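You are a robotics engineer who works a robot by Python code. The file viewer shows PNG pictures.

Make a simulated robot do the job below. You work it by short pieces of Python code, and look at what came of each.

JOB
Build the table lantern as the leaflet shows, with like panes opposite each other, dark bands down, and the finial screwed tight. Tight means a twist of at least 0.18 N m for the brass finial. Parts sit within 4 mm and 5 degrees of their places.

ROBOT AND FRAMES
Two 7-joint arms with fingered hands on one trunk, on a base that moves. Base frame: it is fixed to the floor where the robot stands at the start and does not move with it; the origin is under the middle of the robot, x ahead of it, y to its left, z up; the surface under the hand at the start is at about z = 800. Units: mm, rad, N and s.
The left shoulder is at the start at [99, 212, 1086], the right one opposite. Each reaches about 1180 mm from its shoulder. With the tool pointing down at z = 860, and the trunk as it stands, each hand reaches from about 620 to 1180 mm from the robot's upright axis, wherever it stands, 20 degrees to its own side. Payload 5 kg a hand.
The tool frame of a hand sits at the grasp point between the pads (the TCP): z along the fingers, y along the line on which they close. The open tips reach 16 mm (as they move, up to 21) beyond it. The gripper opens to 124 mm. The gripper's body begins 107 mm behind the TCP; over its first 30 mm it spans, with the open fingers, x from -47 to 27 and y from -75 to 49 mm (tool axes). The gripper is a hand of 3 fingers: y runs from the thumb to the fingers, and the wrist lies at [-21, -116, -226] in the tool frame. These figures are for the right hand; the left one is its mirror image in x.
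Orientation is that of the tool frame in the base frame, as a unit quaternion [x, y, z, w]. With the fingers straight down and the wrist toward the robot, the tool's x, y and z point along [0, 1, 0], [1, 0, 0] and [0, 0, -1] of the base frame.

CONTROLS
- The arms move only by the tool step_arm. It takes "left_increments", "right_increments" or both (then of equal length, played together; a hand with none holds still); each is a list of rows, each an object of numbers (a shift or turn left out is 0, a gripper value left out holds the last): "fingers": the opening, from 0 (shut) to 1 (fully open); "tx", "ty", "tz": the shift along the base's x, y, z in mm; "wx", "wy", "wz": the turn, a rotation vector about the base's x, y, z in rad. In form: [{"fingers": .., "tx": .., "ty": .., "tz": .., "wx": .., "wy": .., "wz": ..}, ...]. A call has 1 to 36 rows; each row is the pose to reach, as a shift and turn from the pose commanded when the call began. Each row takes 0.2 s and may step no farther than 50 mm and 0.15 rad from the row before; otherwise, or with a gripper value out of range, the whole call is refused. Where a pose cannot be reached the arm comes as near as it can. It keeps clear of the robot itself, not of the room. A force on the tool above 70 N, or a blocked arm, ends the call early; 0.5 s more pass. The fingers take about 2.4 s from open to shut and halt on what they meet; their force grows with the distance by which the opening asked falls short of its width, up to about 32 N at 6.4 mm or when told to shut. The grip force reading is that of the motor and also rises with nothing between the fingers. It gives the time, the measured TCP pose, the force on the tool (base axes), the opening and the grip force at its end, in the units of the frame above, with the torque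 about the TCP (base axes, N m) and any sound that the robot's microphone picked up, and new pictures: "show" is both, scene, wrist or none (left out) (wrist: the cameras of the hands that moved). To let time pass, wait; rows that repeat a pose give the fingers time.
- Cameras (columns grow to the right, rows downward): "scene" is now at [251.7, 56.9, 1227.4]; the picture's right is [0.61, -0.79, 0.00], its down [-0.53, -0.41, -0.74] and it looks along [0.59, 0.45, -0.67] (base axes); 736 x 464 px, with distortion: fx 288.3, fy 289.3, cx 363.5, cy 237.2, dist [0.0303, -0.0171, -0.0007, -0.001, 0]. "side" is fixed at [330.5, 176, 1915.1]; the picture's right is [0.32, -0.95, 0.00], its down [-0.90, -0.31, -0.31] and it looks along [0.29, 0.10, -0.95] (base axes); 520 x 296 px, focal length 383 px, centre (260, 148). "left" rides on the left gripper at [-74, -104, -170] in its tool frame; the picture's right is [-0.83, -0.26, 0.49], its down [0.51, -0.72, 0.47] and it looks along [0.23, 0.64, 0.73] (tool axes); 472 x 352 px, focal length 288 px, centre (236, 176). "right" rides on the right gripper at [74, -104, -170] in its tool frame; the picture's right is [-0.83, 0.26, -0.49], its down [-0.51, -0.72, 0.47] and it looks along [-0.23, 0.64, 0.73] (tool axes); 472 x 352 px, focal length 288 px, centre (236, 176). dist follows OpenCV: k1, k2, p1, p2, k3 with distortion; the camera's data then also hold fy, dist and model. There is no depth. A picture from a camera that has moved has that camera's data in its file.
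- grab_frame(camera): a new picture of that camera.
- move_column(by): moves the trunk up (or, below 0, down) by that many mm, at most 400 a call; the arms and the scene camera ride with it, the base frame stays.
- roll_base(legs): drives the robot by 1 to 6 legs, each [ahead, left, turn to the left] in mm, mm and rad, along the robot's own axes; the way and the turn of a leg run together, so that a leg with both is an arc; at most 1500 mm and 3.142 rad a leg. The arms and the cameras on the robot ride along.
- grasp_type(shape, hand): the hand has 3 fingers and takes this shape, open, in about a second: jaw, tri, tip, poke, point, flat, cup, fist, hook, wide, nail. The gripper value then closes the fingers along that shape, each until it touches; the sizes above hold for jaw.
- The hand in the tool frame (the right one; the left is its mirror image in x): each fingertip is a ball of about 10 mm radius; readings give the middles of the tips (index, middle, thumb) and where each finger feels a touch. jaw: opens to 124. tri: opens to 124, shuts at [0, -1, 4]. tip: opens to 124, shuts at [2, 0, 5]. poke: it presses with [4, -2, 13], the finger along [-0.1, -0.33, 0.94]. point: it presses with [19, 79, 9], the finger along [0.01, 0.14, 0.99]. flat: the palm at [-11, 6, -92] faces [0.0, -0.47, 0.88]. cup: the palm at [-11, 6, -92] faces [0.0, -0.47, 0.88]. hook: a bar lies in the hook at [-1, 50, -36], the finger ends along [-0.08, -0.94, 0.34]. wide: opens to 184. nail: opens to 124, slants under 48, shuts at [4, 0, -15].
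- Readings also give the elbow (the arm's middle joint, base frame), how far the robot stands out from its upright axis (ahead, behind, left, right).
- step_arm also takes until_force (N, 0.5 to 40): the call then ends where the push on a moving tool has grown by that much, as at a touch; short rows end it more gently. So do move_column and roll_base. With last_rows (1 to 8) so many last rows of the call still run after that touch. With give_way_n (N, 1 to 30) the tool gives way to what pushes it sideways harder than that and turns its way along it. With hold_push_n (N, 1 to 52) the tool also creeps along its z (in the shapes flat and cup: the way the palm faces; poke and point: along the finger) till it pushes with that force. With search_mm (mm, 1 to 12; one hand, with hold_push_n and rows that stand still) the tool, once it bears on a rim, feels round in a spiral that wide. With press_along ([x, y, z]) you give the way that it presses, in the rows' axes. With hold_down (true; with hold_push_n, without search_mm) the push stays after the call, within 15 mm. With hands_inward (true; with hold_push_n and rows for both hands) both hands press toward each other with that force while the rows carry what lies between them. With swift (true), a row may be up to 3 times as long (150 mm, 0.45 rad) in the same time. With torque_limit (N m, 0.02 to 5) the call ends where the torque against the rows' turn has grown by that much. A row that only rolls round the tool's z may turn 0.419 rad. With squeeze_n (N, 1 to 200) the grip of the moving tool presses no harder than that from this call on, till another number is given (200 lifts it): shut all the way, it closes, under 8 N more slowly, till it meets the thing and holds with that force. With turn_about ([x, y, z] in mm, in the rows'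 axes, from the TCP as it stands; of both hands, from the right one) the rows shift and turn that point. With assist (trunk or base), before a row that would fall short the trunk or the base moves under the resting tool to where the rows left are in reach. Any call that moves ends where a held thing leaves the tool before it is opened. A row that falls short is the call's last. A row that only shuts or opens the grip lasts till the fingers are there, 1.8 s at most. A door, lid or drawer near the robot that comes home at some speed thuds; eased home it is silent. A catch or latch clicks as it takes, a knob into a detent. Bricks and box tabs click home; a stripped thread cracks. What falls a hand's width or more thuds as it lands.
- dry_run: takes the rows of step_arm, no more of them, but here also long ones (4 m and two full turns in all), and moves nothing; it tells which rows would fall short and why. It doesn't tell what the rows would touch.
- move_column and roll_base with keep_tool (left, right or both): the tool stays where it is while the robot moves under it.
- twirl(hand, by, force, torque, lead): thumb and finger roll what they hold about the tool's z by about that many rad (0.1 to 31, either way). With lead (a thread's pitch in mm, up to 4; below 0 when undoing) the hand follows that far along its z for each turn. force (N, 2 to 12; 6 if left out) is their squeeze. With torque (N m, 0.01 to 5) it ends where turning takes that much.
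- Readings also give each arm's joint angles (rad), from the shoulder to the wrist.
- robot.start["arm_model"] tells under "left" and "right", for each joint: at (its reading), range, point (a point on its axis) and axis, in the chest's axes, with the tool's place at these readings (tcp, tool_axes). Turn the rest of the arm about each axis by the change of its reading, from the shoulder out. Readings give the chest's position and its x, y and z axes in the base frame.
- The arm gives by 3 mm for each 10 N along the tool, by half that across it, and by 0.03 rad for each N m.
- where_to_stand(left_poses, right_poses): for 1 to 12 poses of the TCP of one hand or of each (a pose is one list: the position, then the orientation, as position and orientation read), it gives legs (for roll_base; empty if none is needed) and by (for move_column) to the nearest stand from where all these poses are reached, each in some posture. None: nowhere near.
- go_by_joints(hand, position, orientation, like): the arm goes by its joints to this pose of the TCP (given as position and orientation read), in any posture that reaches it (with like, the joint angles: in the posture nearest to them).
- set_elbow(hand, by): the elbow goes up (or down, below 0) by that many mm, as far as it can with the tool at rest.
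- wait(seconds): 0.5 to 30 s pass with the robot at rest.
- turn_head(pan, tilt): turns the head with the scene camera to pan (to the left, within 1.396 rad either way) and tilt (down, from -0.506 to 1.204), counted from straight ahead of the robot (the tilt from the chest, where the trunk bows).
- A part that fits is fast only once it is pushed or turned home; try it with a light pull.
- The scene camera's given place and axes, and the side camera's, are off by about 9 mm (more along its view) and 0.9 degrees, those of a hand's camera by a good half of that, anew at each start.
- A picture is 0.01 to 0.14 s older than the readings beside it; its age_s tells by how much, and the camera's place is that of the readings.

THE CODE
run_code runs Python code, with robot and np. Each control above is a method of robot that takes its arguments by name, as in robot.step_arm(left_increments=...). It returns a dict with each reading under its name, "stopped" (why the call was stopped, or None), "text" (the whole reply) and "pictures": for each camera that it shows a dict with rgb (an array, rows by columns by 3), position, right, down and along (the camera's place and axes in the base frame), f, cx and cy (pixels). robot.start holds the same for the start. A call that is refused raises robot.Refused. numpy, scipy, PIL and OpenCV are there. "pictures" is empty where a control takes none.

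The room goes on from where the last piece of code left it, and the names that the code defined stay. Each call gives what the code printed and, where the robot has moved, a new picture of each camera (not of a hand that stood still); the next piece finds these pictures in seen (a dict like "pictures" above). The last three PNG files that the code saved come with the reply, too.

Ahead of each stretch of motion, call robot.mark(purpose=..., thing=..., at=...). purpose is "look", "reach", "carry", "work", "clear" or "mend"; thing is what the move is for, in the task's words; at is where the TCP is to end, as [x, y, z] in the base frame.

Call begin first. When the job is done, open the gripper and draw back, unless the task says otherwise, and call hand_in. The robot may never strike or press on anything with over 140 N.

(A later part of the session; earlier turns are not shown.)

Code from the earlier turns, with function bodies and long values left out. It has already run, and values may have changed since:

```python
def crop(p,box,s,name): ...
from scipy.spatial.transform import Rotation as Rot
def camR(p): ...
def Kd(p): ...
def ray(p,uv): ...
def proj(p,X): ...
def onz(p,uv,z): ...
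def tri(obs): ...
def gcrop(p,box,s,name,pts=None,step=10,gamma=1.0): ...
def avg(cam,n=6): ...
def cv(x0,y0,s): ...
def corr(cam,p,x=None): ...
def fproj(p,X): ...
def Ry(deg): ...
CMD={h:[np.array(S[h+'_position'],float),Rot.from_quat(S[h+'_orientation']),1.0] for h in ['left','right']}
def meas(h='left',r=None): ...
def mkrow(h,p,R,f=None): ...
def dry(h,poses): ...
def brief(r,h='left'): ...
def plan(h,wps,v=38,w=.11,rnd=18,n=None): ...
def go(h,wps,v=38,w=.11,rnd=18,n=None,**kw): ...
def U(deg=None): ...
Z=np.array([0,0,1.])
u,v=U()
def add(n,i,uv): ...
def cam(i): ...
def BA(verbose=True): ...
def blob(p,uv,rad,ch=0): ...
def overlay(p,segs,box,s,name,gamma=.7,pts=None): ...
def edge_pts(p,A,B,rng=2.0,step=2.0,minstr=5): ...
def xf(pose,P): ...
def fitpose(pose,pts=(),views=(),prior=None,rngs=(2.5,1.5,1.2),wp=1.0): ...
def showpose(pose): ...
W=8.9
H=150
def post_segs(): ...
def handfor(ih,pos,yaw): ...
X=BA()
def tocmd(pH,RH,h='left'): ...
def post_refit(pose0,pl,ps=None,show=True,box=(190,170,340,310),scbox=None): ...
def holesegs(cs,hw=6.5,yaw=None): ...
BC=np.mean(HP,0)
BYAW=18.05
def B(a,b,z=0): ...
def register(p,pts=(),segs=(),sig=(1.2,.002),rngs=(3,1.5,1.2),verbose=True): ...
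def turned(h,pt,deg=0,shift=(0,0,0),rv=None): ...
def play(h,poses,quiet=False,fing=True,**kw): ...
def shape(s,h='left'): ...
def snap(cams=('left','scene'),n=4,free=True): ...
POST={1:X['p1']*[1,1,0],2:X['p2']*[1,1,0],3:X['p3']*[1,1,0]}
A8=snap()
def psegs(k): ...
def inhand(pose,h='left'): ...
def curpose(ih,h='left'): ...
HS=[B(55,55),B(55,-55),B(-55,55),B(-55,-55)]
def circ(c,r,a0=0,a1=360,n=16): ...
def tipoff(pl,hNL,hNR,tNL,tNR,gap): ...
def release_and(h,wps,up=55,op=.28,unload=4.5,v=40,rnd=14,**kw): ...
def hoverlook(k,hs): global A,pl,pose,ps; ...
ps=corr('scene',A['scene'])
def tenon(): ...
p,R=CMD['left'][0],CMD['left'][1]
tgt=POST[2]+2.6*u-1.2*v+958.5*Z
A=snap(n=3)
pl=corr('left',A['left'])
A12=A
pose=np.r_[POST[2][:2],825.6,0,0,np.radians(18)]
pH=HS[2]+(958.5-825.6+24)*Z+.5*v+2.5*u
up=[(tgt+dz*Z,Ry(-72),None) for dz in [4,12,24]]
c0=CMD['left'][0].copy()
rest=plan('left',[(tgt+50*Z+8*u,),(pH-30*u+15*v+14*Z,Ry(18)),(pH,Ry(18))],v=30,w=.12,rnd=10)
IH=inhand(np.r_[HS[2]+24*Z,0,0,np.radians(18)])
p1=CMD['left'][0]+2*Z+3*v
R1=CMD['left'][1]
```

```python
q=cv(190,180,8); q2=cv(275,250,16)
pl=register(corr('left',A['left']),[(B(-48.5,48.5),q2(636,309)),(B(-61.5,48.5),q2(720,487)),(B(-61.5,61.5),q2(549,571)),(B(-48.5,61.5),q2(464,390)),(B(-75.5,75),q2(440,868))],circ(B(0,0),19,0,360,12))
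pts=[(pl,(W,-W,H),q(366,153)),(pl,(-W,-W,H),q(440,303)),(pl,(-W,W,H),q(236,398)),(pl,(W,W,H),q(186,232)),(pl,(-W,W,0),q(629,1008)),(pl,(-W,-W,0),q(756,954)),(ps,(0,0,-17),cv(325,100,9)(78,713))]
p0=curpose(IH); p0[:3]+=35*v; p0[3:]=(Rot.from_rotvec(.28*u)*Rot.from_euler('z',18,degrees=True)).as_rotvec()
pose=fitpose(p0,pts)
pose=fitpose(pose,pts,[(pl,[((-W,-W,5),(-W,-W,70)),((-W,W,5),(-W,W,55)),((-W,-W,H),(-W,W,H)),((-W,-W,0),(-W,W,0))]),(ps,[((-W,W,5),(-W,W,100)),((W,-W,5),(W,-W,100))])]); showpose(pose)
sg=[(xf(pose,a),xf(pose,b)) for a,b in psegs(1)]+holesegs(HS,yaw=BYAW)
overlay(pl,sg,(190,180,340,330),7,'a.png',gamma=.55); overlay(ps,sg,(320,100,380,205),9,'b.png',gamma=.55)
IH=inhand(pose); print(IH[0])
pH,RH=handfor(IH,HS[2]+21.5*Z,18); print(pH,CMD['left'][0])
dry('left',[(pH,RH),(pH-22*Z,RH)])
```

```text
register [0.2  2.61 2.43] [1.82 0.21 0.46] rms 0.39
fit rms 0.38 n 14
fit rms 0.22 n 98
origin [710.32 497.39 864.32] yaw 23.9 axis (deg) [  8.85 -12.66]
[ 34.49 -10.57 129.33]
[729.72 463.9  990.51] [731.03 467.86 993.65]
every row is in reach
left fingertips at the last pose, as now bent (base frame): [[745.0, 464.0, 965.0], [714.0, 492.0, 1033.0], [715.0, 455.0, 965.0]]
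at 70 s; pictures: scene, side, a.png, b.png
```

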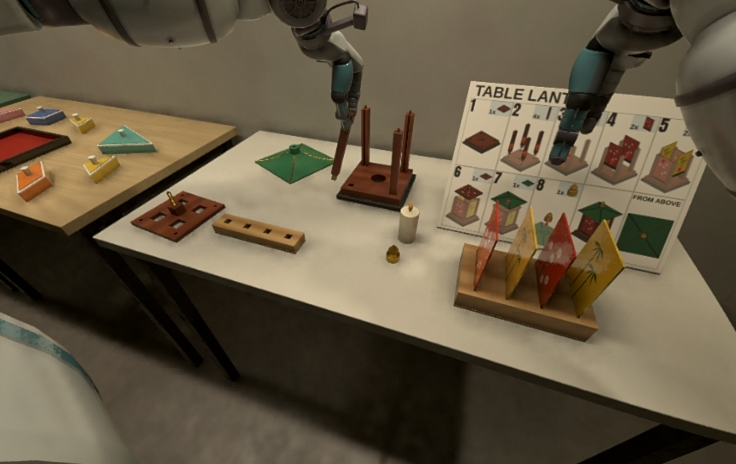

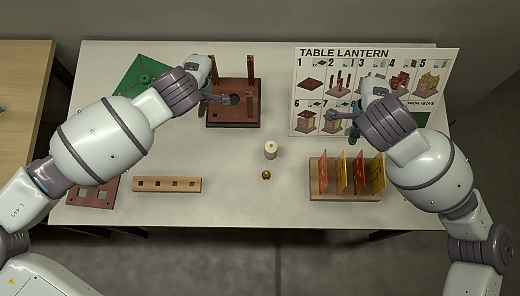

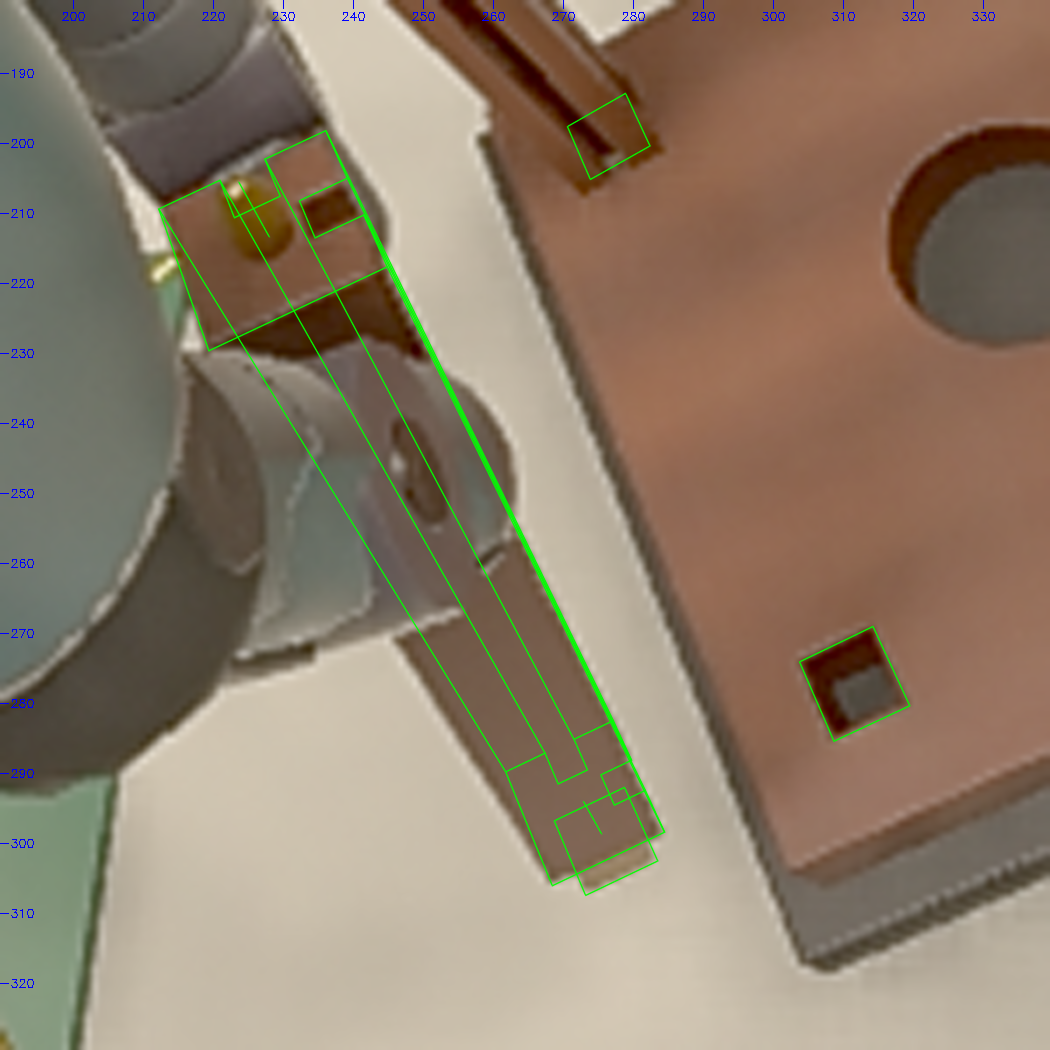

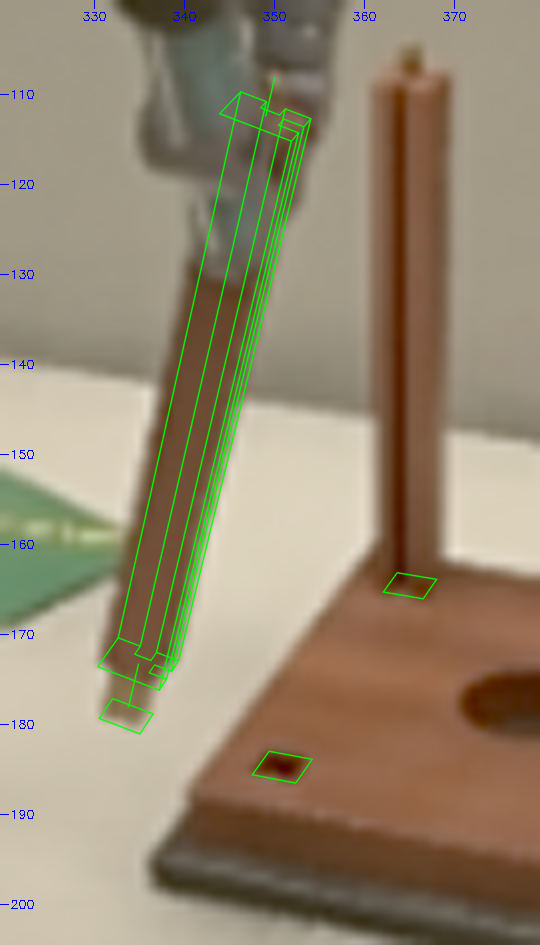

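```python
pH,RH=handfor(IH,HS[2]+20.5*Z,18)
pl_=plan('left',[(pH,RH)],n=6); pl_=[(p+Z*3*np.sin(np.pi*(i+1)/6),R,f) for i,(p,R,f) in enumerate(pl_)]
r=play('left',pl_,fing=False)
hoverlook(1,HS[2]); gcrop(A['left'],(250,270,310,325),16,'c.png',gamma=.55,step=5)
```

```text
t=71.4 stop=None left p=[728.2 464.7 988.8] yaw=13.4 z_axis=[0.131, -0.234, -0.964] F=[0.7, 0.1, -0.4] T=[-0.01, 0.03, -0.03] open=13.0 grip=12.7
    left_fingertips: [[-3.2, 13.7, 4.9], [11.9, -2.4, -70.8], [-2.3, -16.6, 3.2]]
    left_touch: [[-2.8, 9.2, 5.4], -, [-2.8, -9.6, 2.9]]
    left joints allow a turn about the tool's z of: [3.491, -2.793]
at 71 s; pictures: scene, left, side, a.png, b.png, c.png
```

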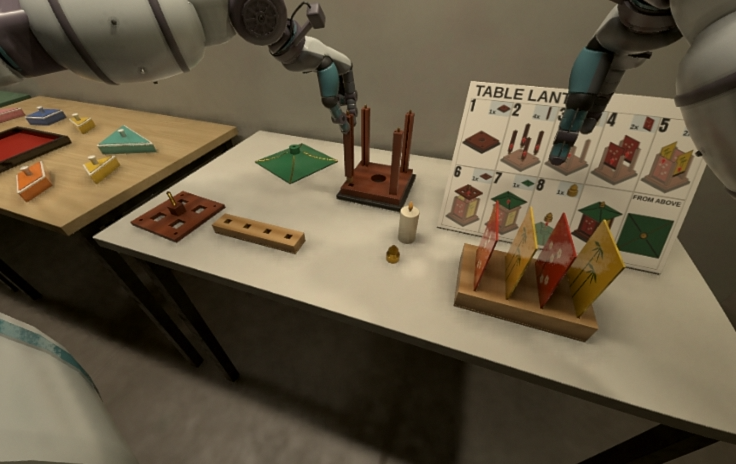

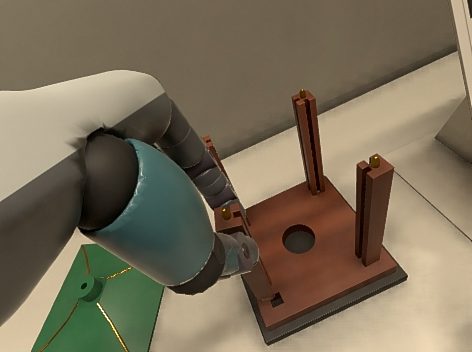

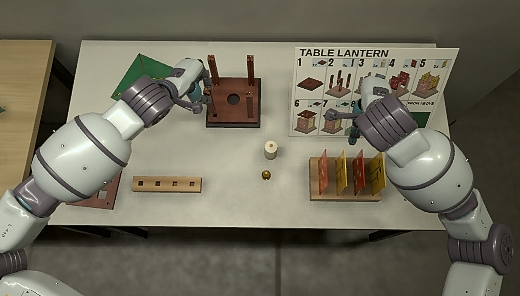

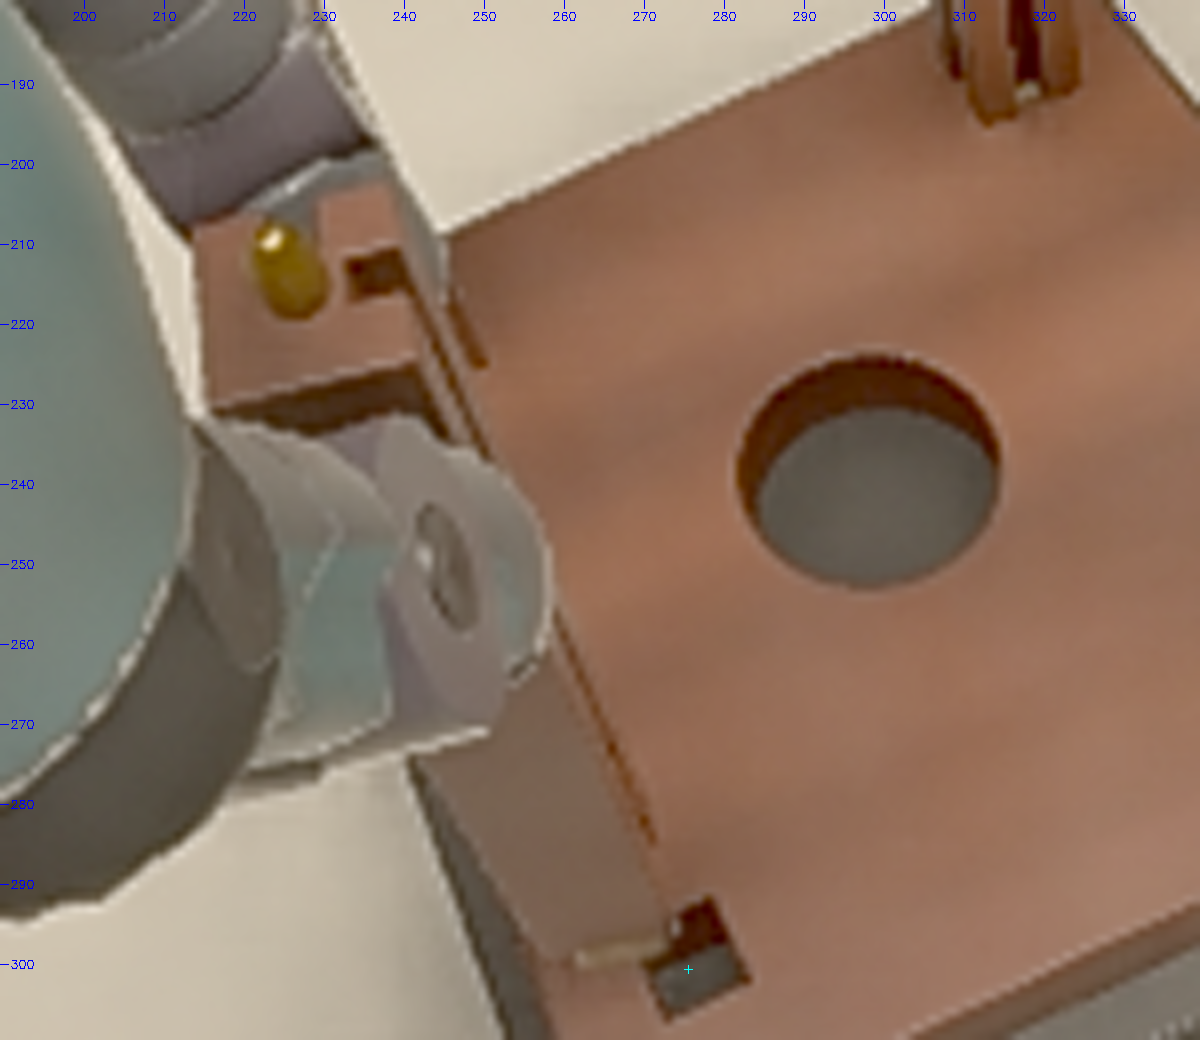

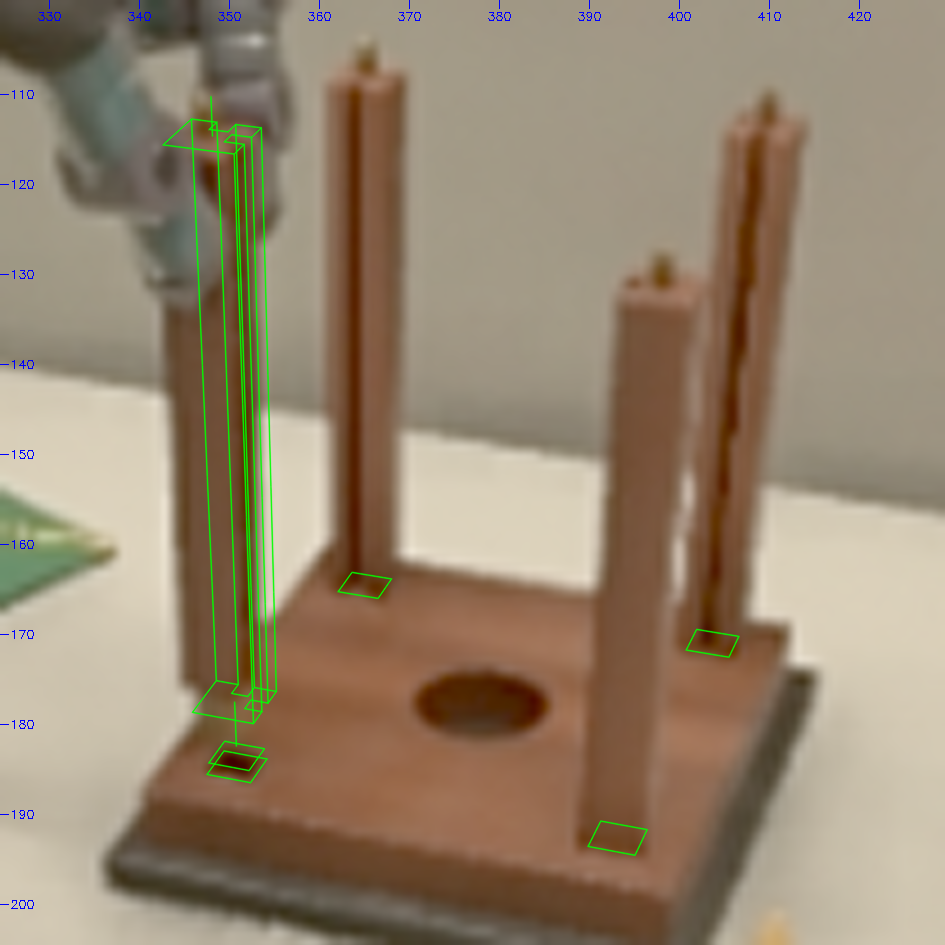

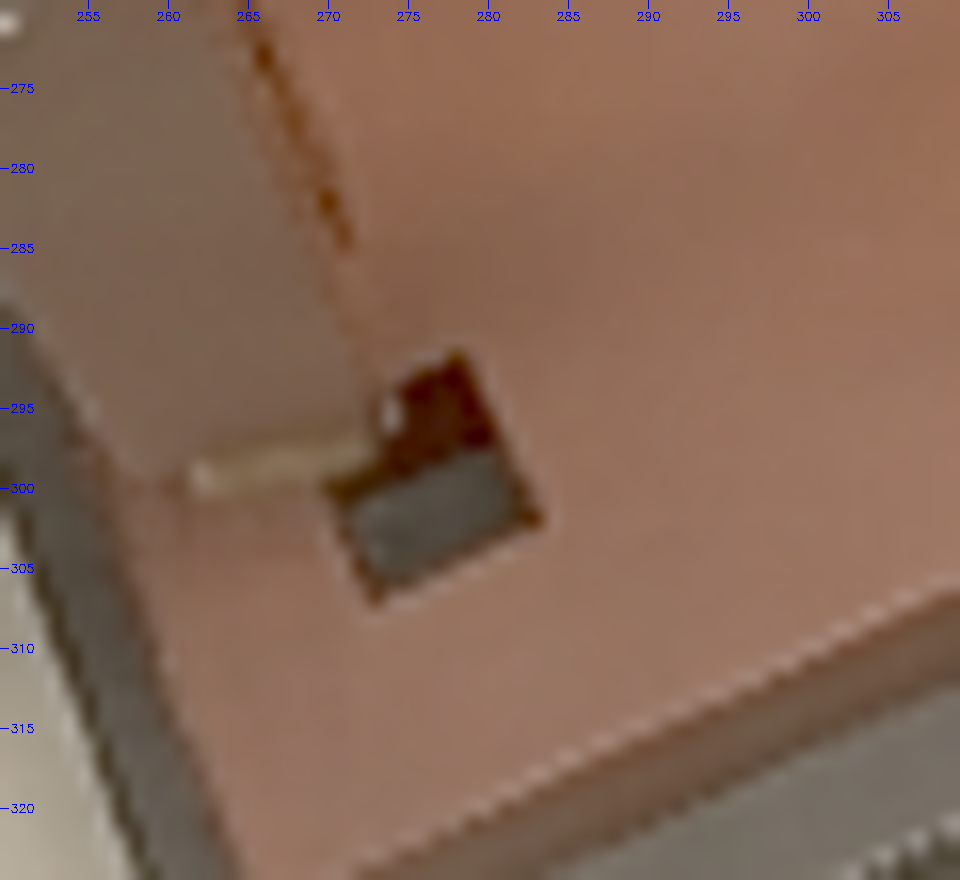

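```python
q=cv(190,180,8); q2=cv(250,270,16)
pl=register(corr('left',A['left']),[(B(-48.5,48.5),q2(461,346)),(B(-61.5,48.5),q2(545,523)),(B(-61.5,61.5),q2(372,607))],circ(B(0,0),19,0,360,12))
pts=[(pl,(W,-W,H),q(390,182)),(pl,(-W,-W,H),q(418,362)),(pl,(-W,W,H),q(207,411)),(pl,(W,W,H),q(193,230)),(pl,(-6,6,-17),q2(198,503)),(pl,(-6,-6,-17),q2(382,457))]
p0=curpose(IH)
pose=fitpose(p0,pts,prior=lambda x:(x[2]-p0[2])*.5)
pose=fitpose(pose,pts,[(pl,[((-W,-W,5),(-W,-W,70)),((-W,W,5),(-W,W,45)),((-W,-W,H),(-W,W,H))]),(ps,[((-W,W,5),(-W,W,100)),((W,-W,15),(W,-W,100))])],prior=lambda x:(x[2]-p0[2])*.5); showpose(pose)
tip=xf(pose,(0,0,-17))-HS[2]; print('tip-model hole',tip@u,tip@v,tip[2])
IH=inhand(pose)
pH,RH=handfor(IH,HS[2]+20*Z,18)
r=go('left',[(pH,RH)],n=4)
hoverlook(1,HS[2]); gcrop(A['left'],(240,270,300,325),16,'c.png',gamma=.55,step=5)
```

```text
register [-0.08  1.2   0.43] [1.15 0.17 0.16] rms 0.39
fit rms 0.22 n 13
fit rms 0.27 n 77
origin [734.48 471.72 855.3 ] yaw 6.1 axis (deg) [-2.39 -2.83]
tip-model hole 7.909485073877415 6.682589618819002 3.582227701104898
t=72.5 stop=None left p=[729.8 463.9 987.4] yaw=25.0 z_axis=[0.151, -0.256, -0.955] F=[-0.1, 0.0, -1.4] T=[0.05, 0.05, -0.05] open=13.0 grip=12.3
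    left_fingertips: [[-3.2, 13.7, 4.9], [11.9, -2.4, -70.8], [-2.3, -16.6, 3.2]]
    left_touch: [[-3.5, 9.4, 5.3], -, [-3.2, -8.7, 3.0]]
    left joints allow a turn about the tool's z of: [3.665, -2.618]
at 73 s; pictures: scene, left, side, a.png, b.png, c.png
```

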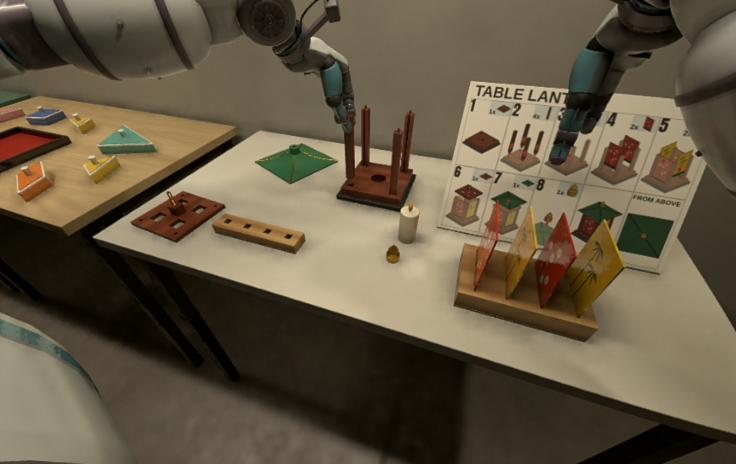

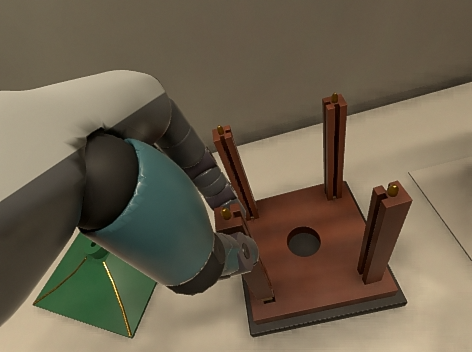

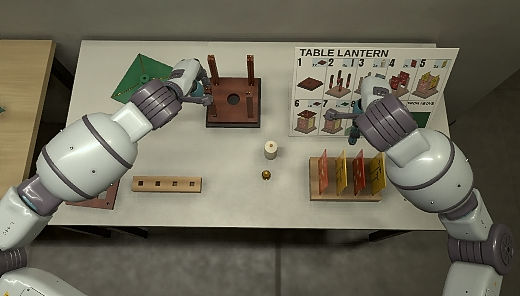

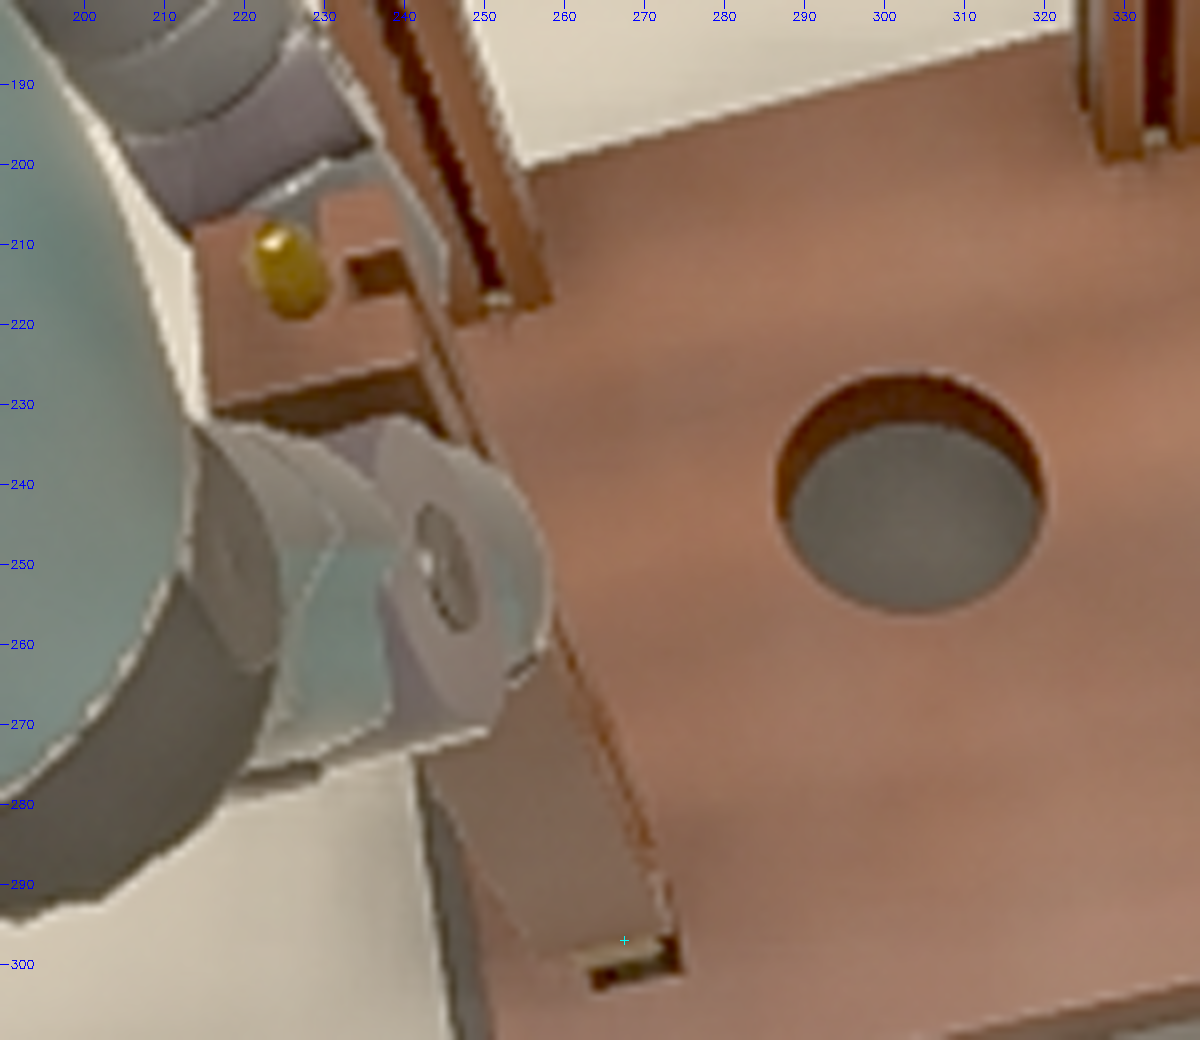

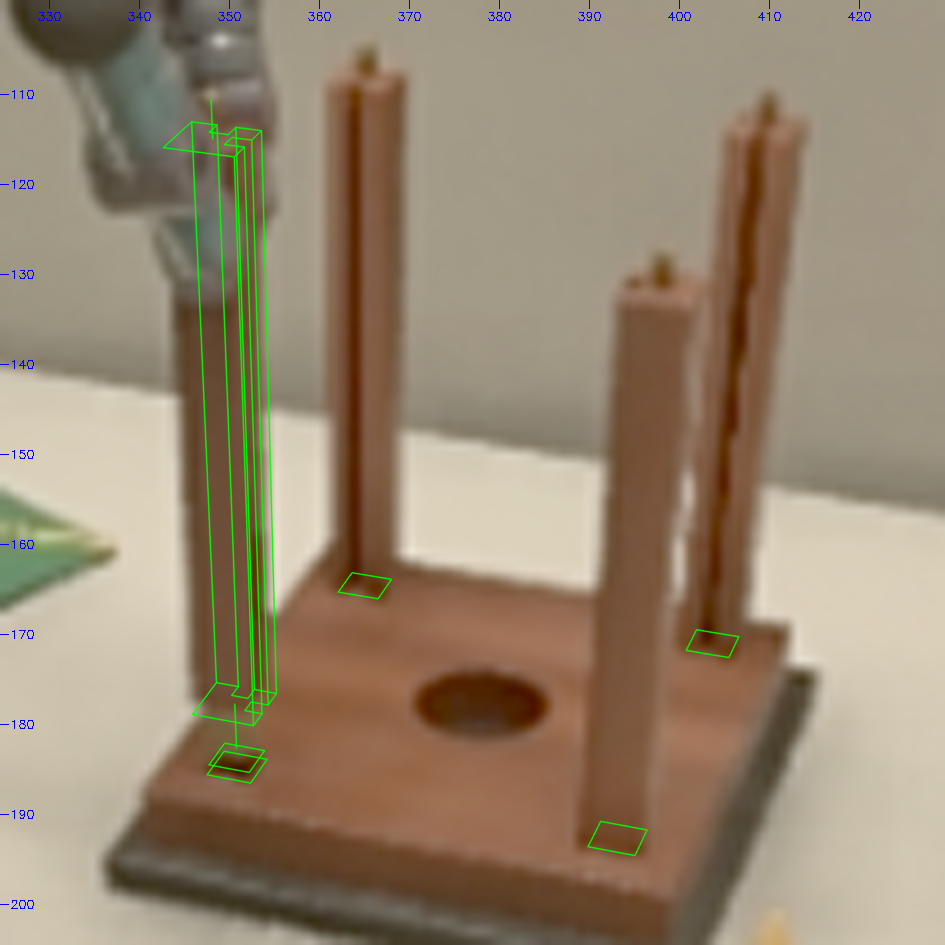

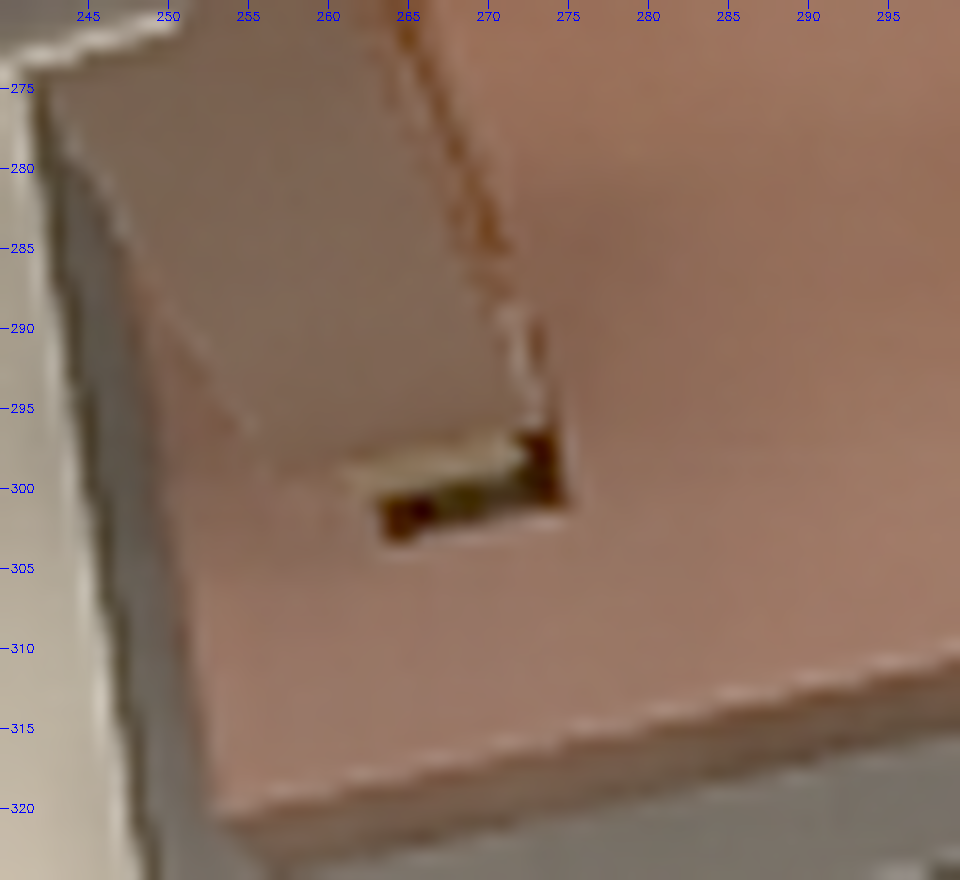

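```python
q2=cv(240,270,16)
e=tipoff(pl,q2(385,548),q2(574,512),q2(355,502),q2(527,470),4.0)
p1=CMD['left'][0]-e-2*Z; R1=CMD['left'][1]
r=play('left',[(p1+1.5*Z,R1,None),(p1,R1,None)],fing=False)
A=snap(n=4); gcrop(A['left'],(240,270,300,325),16,'c.png',gamma=.55,step=5)
```

```text
widths 13.145412946252065 11.907408931348552 tip-hole u,v 1.47230769667054 1.612759718008604 hole vs model [np.float64(-54.711300224869056), np.float64(54.10923836294585)]
t=73.3 stop=None left p=[728.5 462.  987.2] yaw=25.0 z_axis=[0.153, -0.256, -0.955] F=[0.3, 0.4, -0.4] T=[0.0, -0.03, -0.01] open=12.9 grip=12.3
    left_fingertips: [[-3.2, 13.7, 4.9], [11.9, -2.4, -70.8], [-0.8, -16.8, 3.0]]
    left_touch: [[-2.0, 8.9, 4.9], -, [-1.9, -8.7, 4.0]]
    left joints allow a turn about the tool's z of: [3.665, -2.618]
at 73 s; pictures: scene, side, c.png
```

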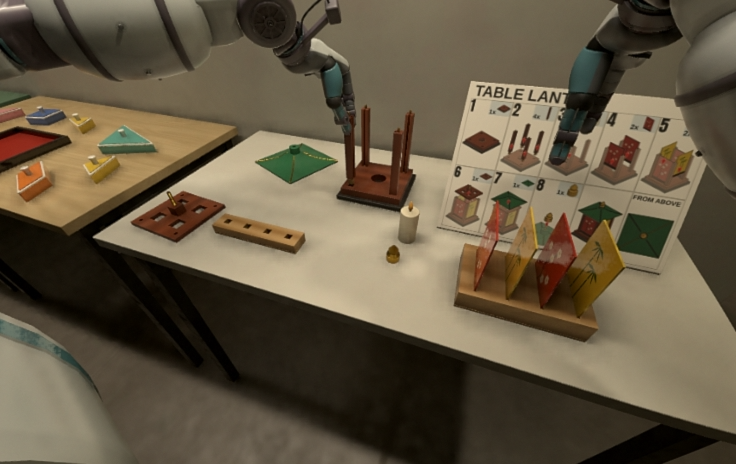

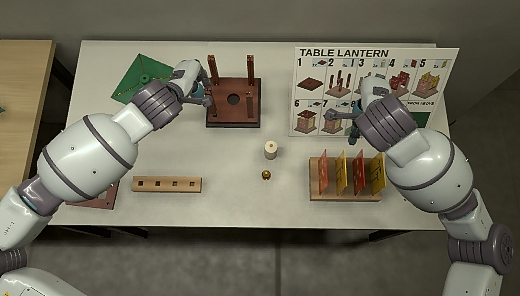

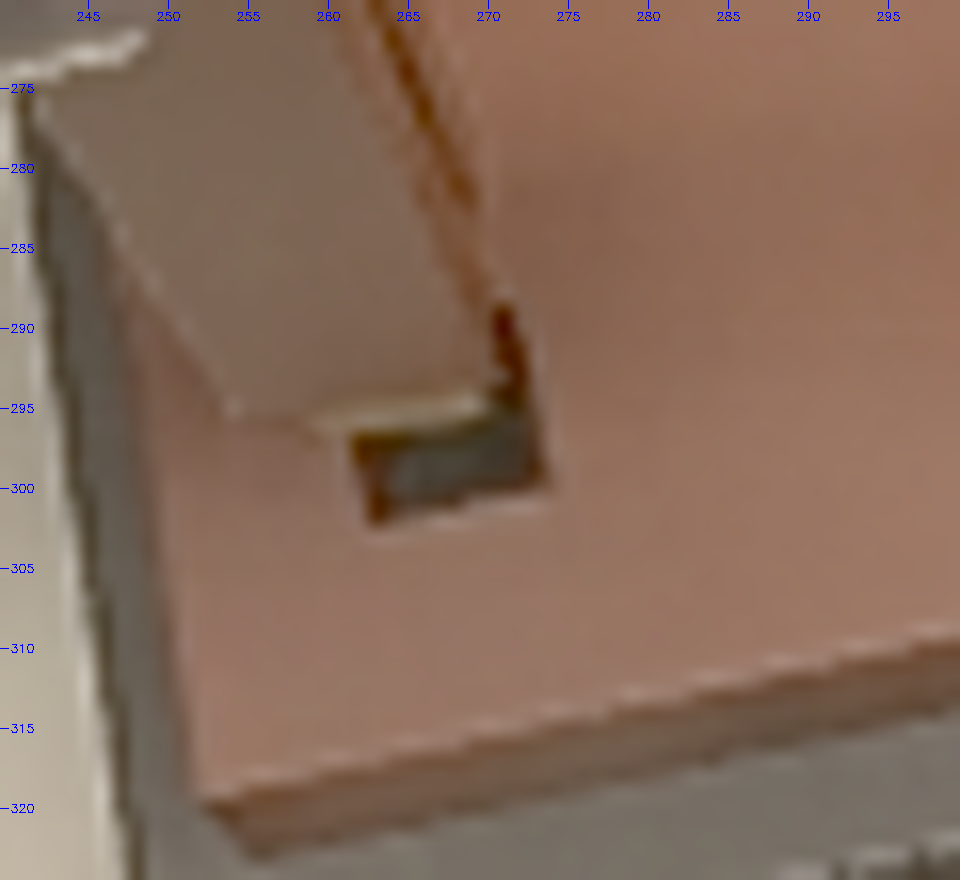

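```python
pl=corr('left',A['left'])
def tipoff2(pl,hNL,hNR,tNL,tNR,gap):
    a_,b_=onz(pl,hNL,BC[2]),onz(pl,hNR,BC[2]); c_,d_=onz(pl,tNL,BC[2]+gap),onz(pl,tNR,BC[2]+gap)
    wh,wt=np.linalg.norm(a_-b_),np.linalg.norm(c_-d_); vh=(a_-b_)/wh; vt=(c_-d_)/wt
    ch=(a_+b_)/2+6.55*np.cross(vh,Z); ct=(c_+d_)/2+6*np.cross(vt,Z); e=ct-ch; dy=np.degrees(np.arcsin(np.cross(vh,vt)[2]))
    print('widths',wh,wt,'tip-hole u,v',e@u,e@v,'yaw',dy); return e*[1,1,0],dy,ct
e,dy,ct=tipoff2(pl,q2(370,530),q2(550,488),q2(313,438),q2(487,418),2.5)
p1,R1=turned('left',ct,-dy*.85,-e+.5*Z)
r=go('left',[(p1,R1)],n=3)
A=snap(n=4); gcrop(A['left'],(240,270,300,325),16,'c.png',gamma=.55,step=5); print(CMD['left'][0])
```

```text
widths 12.60932751412968 12.06105103334268 tip-hole u,v 4.656482465362874 2.043243112213749 yaw -6.411942377940995
t=74.3 stop=None left p=[725.  458.3 988.2] yaw=30.5 z_axis=[0.176, -0.241, -0.954] F=[0.5, 0.2, -1.2] T=[-0.03, 0.01, -0.01] open=12.3 grip=12.0
    left_fingertips: [[-3.2, 13.7, 4.9], [11.9, -2.4, -70.8], [-0.8, -16.8, 3.0]]
    left_touch: [[-1.7, 8.7, 5.5], -, [-1.8, -8.5, 3.7]]
    left joints allow a turn about the tool's z of: [3.84, -2.618]
[726.68 457.04 987.77]
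at 74 s; pictures: scene, left, side, c.png
```

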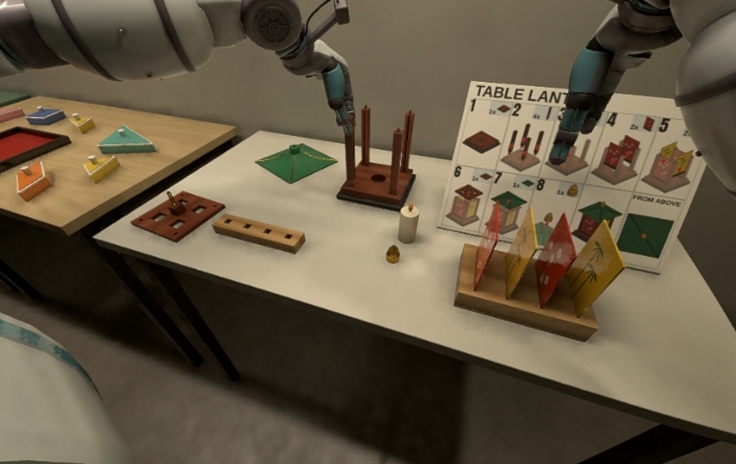

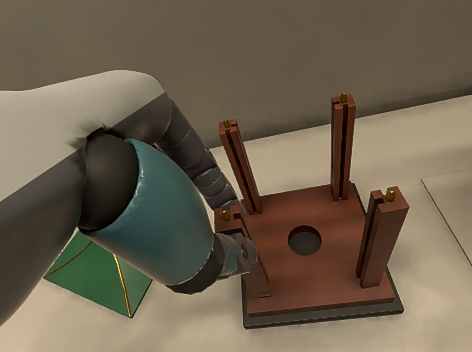

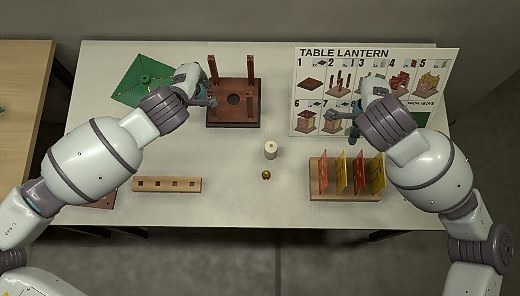

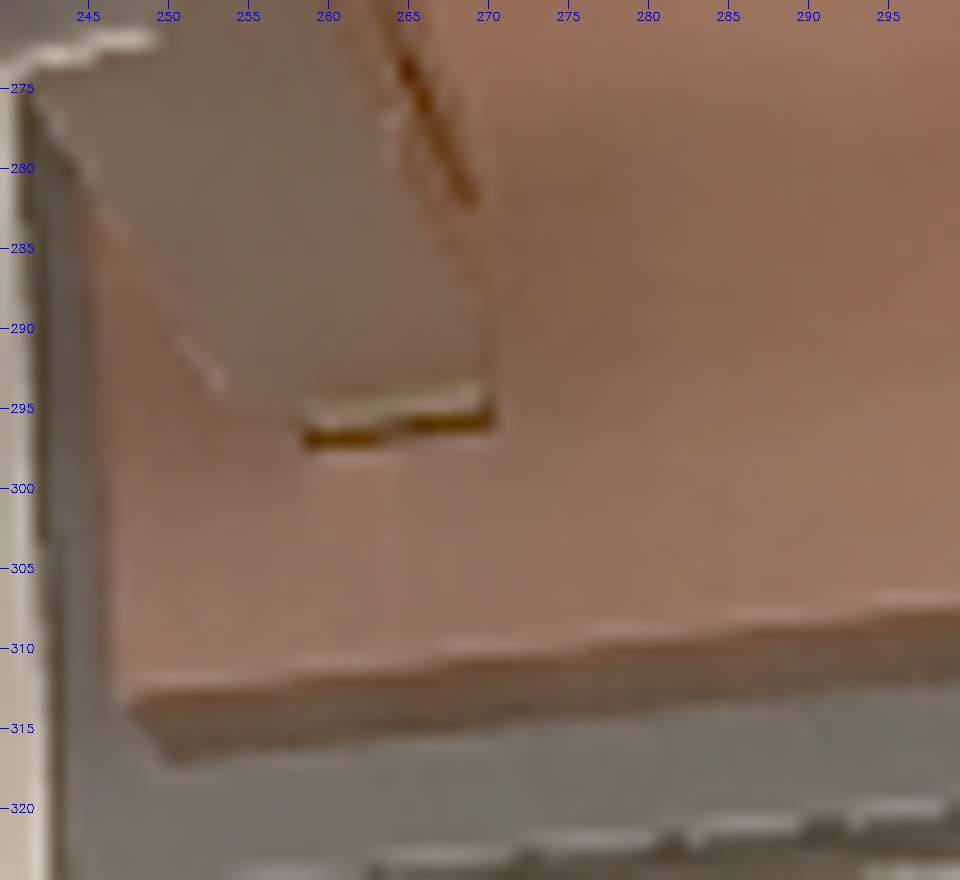

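```python
p1=CMD['left'][0]-.15*u; R1=CMD['left'][1]
poses=[(p1-dz*Z,R1,None) for dz in [1,2.5,4,6,8,11,14,17,20,22,24,26]]
r=play('left',poses,fing=False,until_force=3)
print(p1,CMD['left'][0])
A=snap(n=3,free=False); gcrop(A['left'],(230,260,310,330),10,'c.png',gamma=.55,step=5); gcrop(A['scene'],(325,100,430,205),7,'b.png',gamma=.55)
```

```text
t=77.1 stop=stopped in row 11 (left hand): the force on the tool changed by as much as was asked; the commanded pose now lies on the row's line, as far along as the tool got left p=[724.3 458.1 969.1] yaw=30.5 z_axis=[0.176, -0.241, -0.954] F=[0.3, -0.3, 1.2] T=[0.0, 0.01, -0.02] open=12.2 grip=12.2
    left_fingertips: [[-3.2, 13.7, 4.9], [11.9, -2.4, -70.8], [-0.8, -16.8, 3.0]]
    left_touch: [[-2.6, 9.3, 4.5], -, [-1.6, -9.2, 3.6]]
    left joints allow a turn about the tool's z of: [3.84, -2.618]
    stopped in row 11 (left hand): the force on the tool changed by as much as was asked; the commanded pose now lies on the row's line, as far along as the tool got
[726.54 456.99 987.77] [726.54 456.99 969.12]
at 77 s; pictures: scene, left, side, c.png, b.png
```

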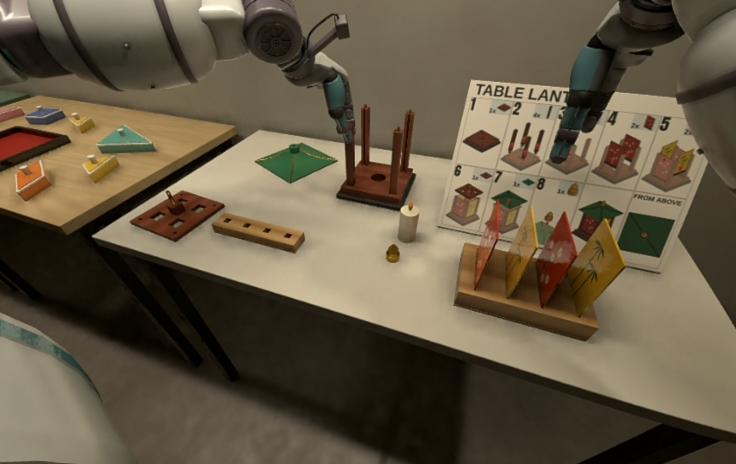

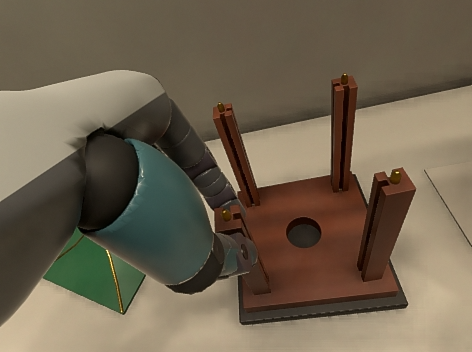

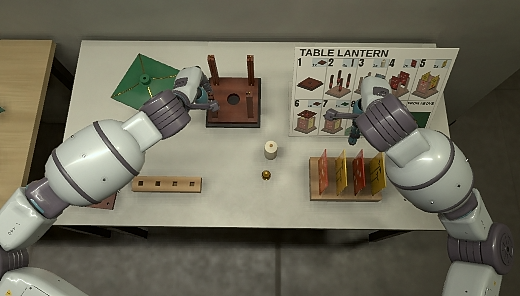

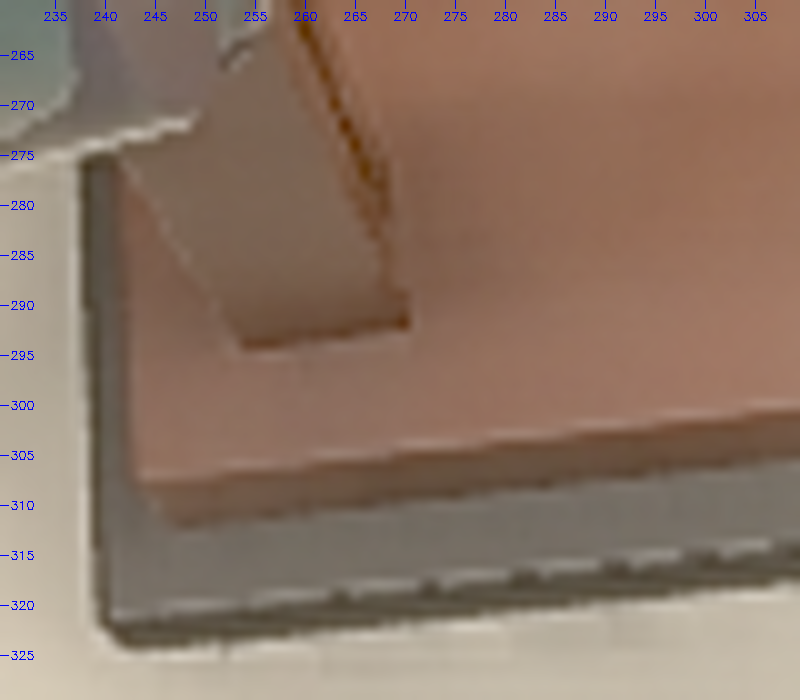

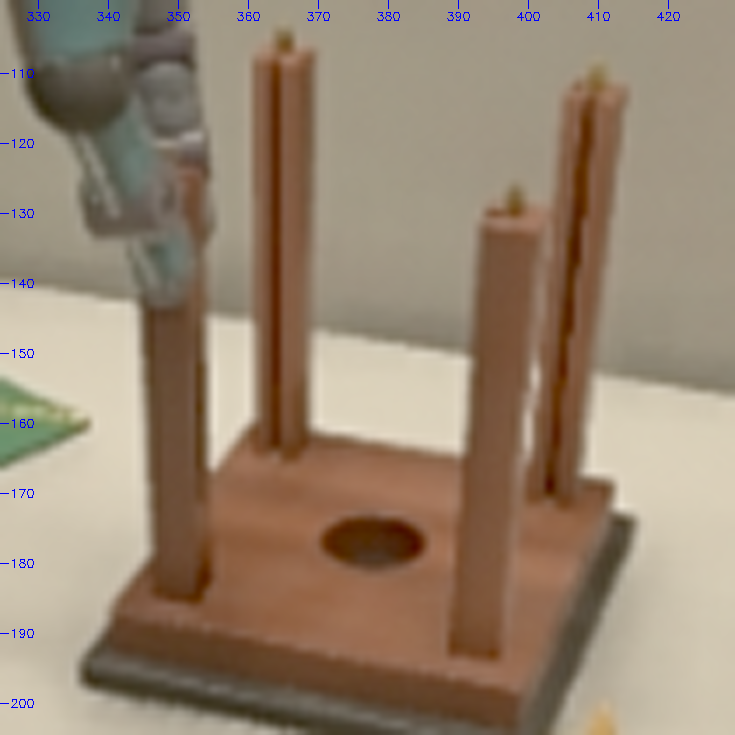

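```python
gcrop(A12['left'],(125,0,255,140),8,'a.png',gamma=.6,pts=proj(corr('left',A12['left']),[X[n] for n in ['r1F','r1N','r1B','pkFL','pkNL','finial','y1N']]))
gcrop(A12['left'],(240,165,370,352),6,'b.png',gamma=.6,pts=proj(corr('left',A12['left']),[X[n] for n in ['rkNR','rkFR','rkNL','b2NR','b2NL']]))
gcrop(A8['left'],(190,0,472,260),5,'c.png',gamma=.6,pts=proj(corr('left',A8['left']),[X[n] for n in ['rkFR','rfF','rfR','rfN','rfL','rfH','hNL','hNR','hFR','p2','p3']]))
```

```text
at 77 s; pictures: a.png, b.png, c.png
```

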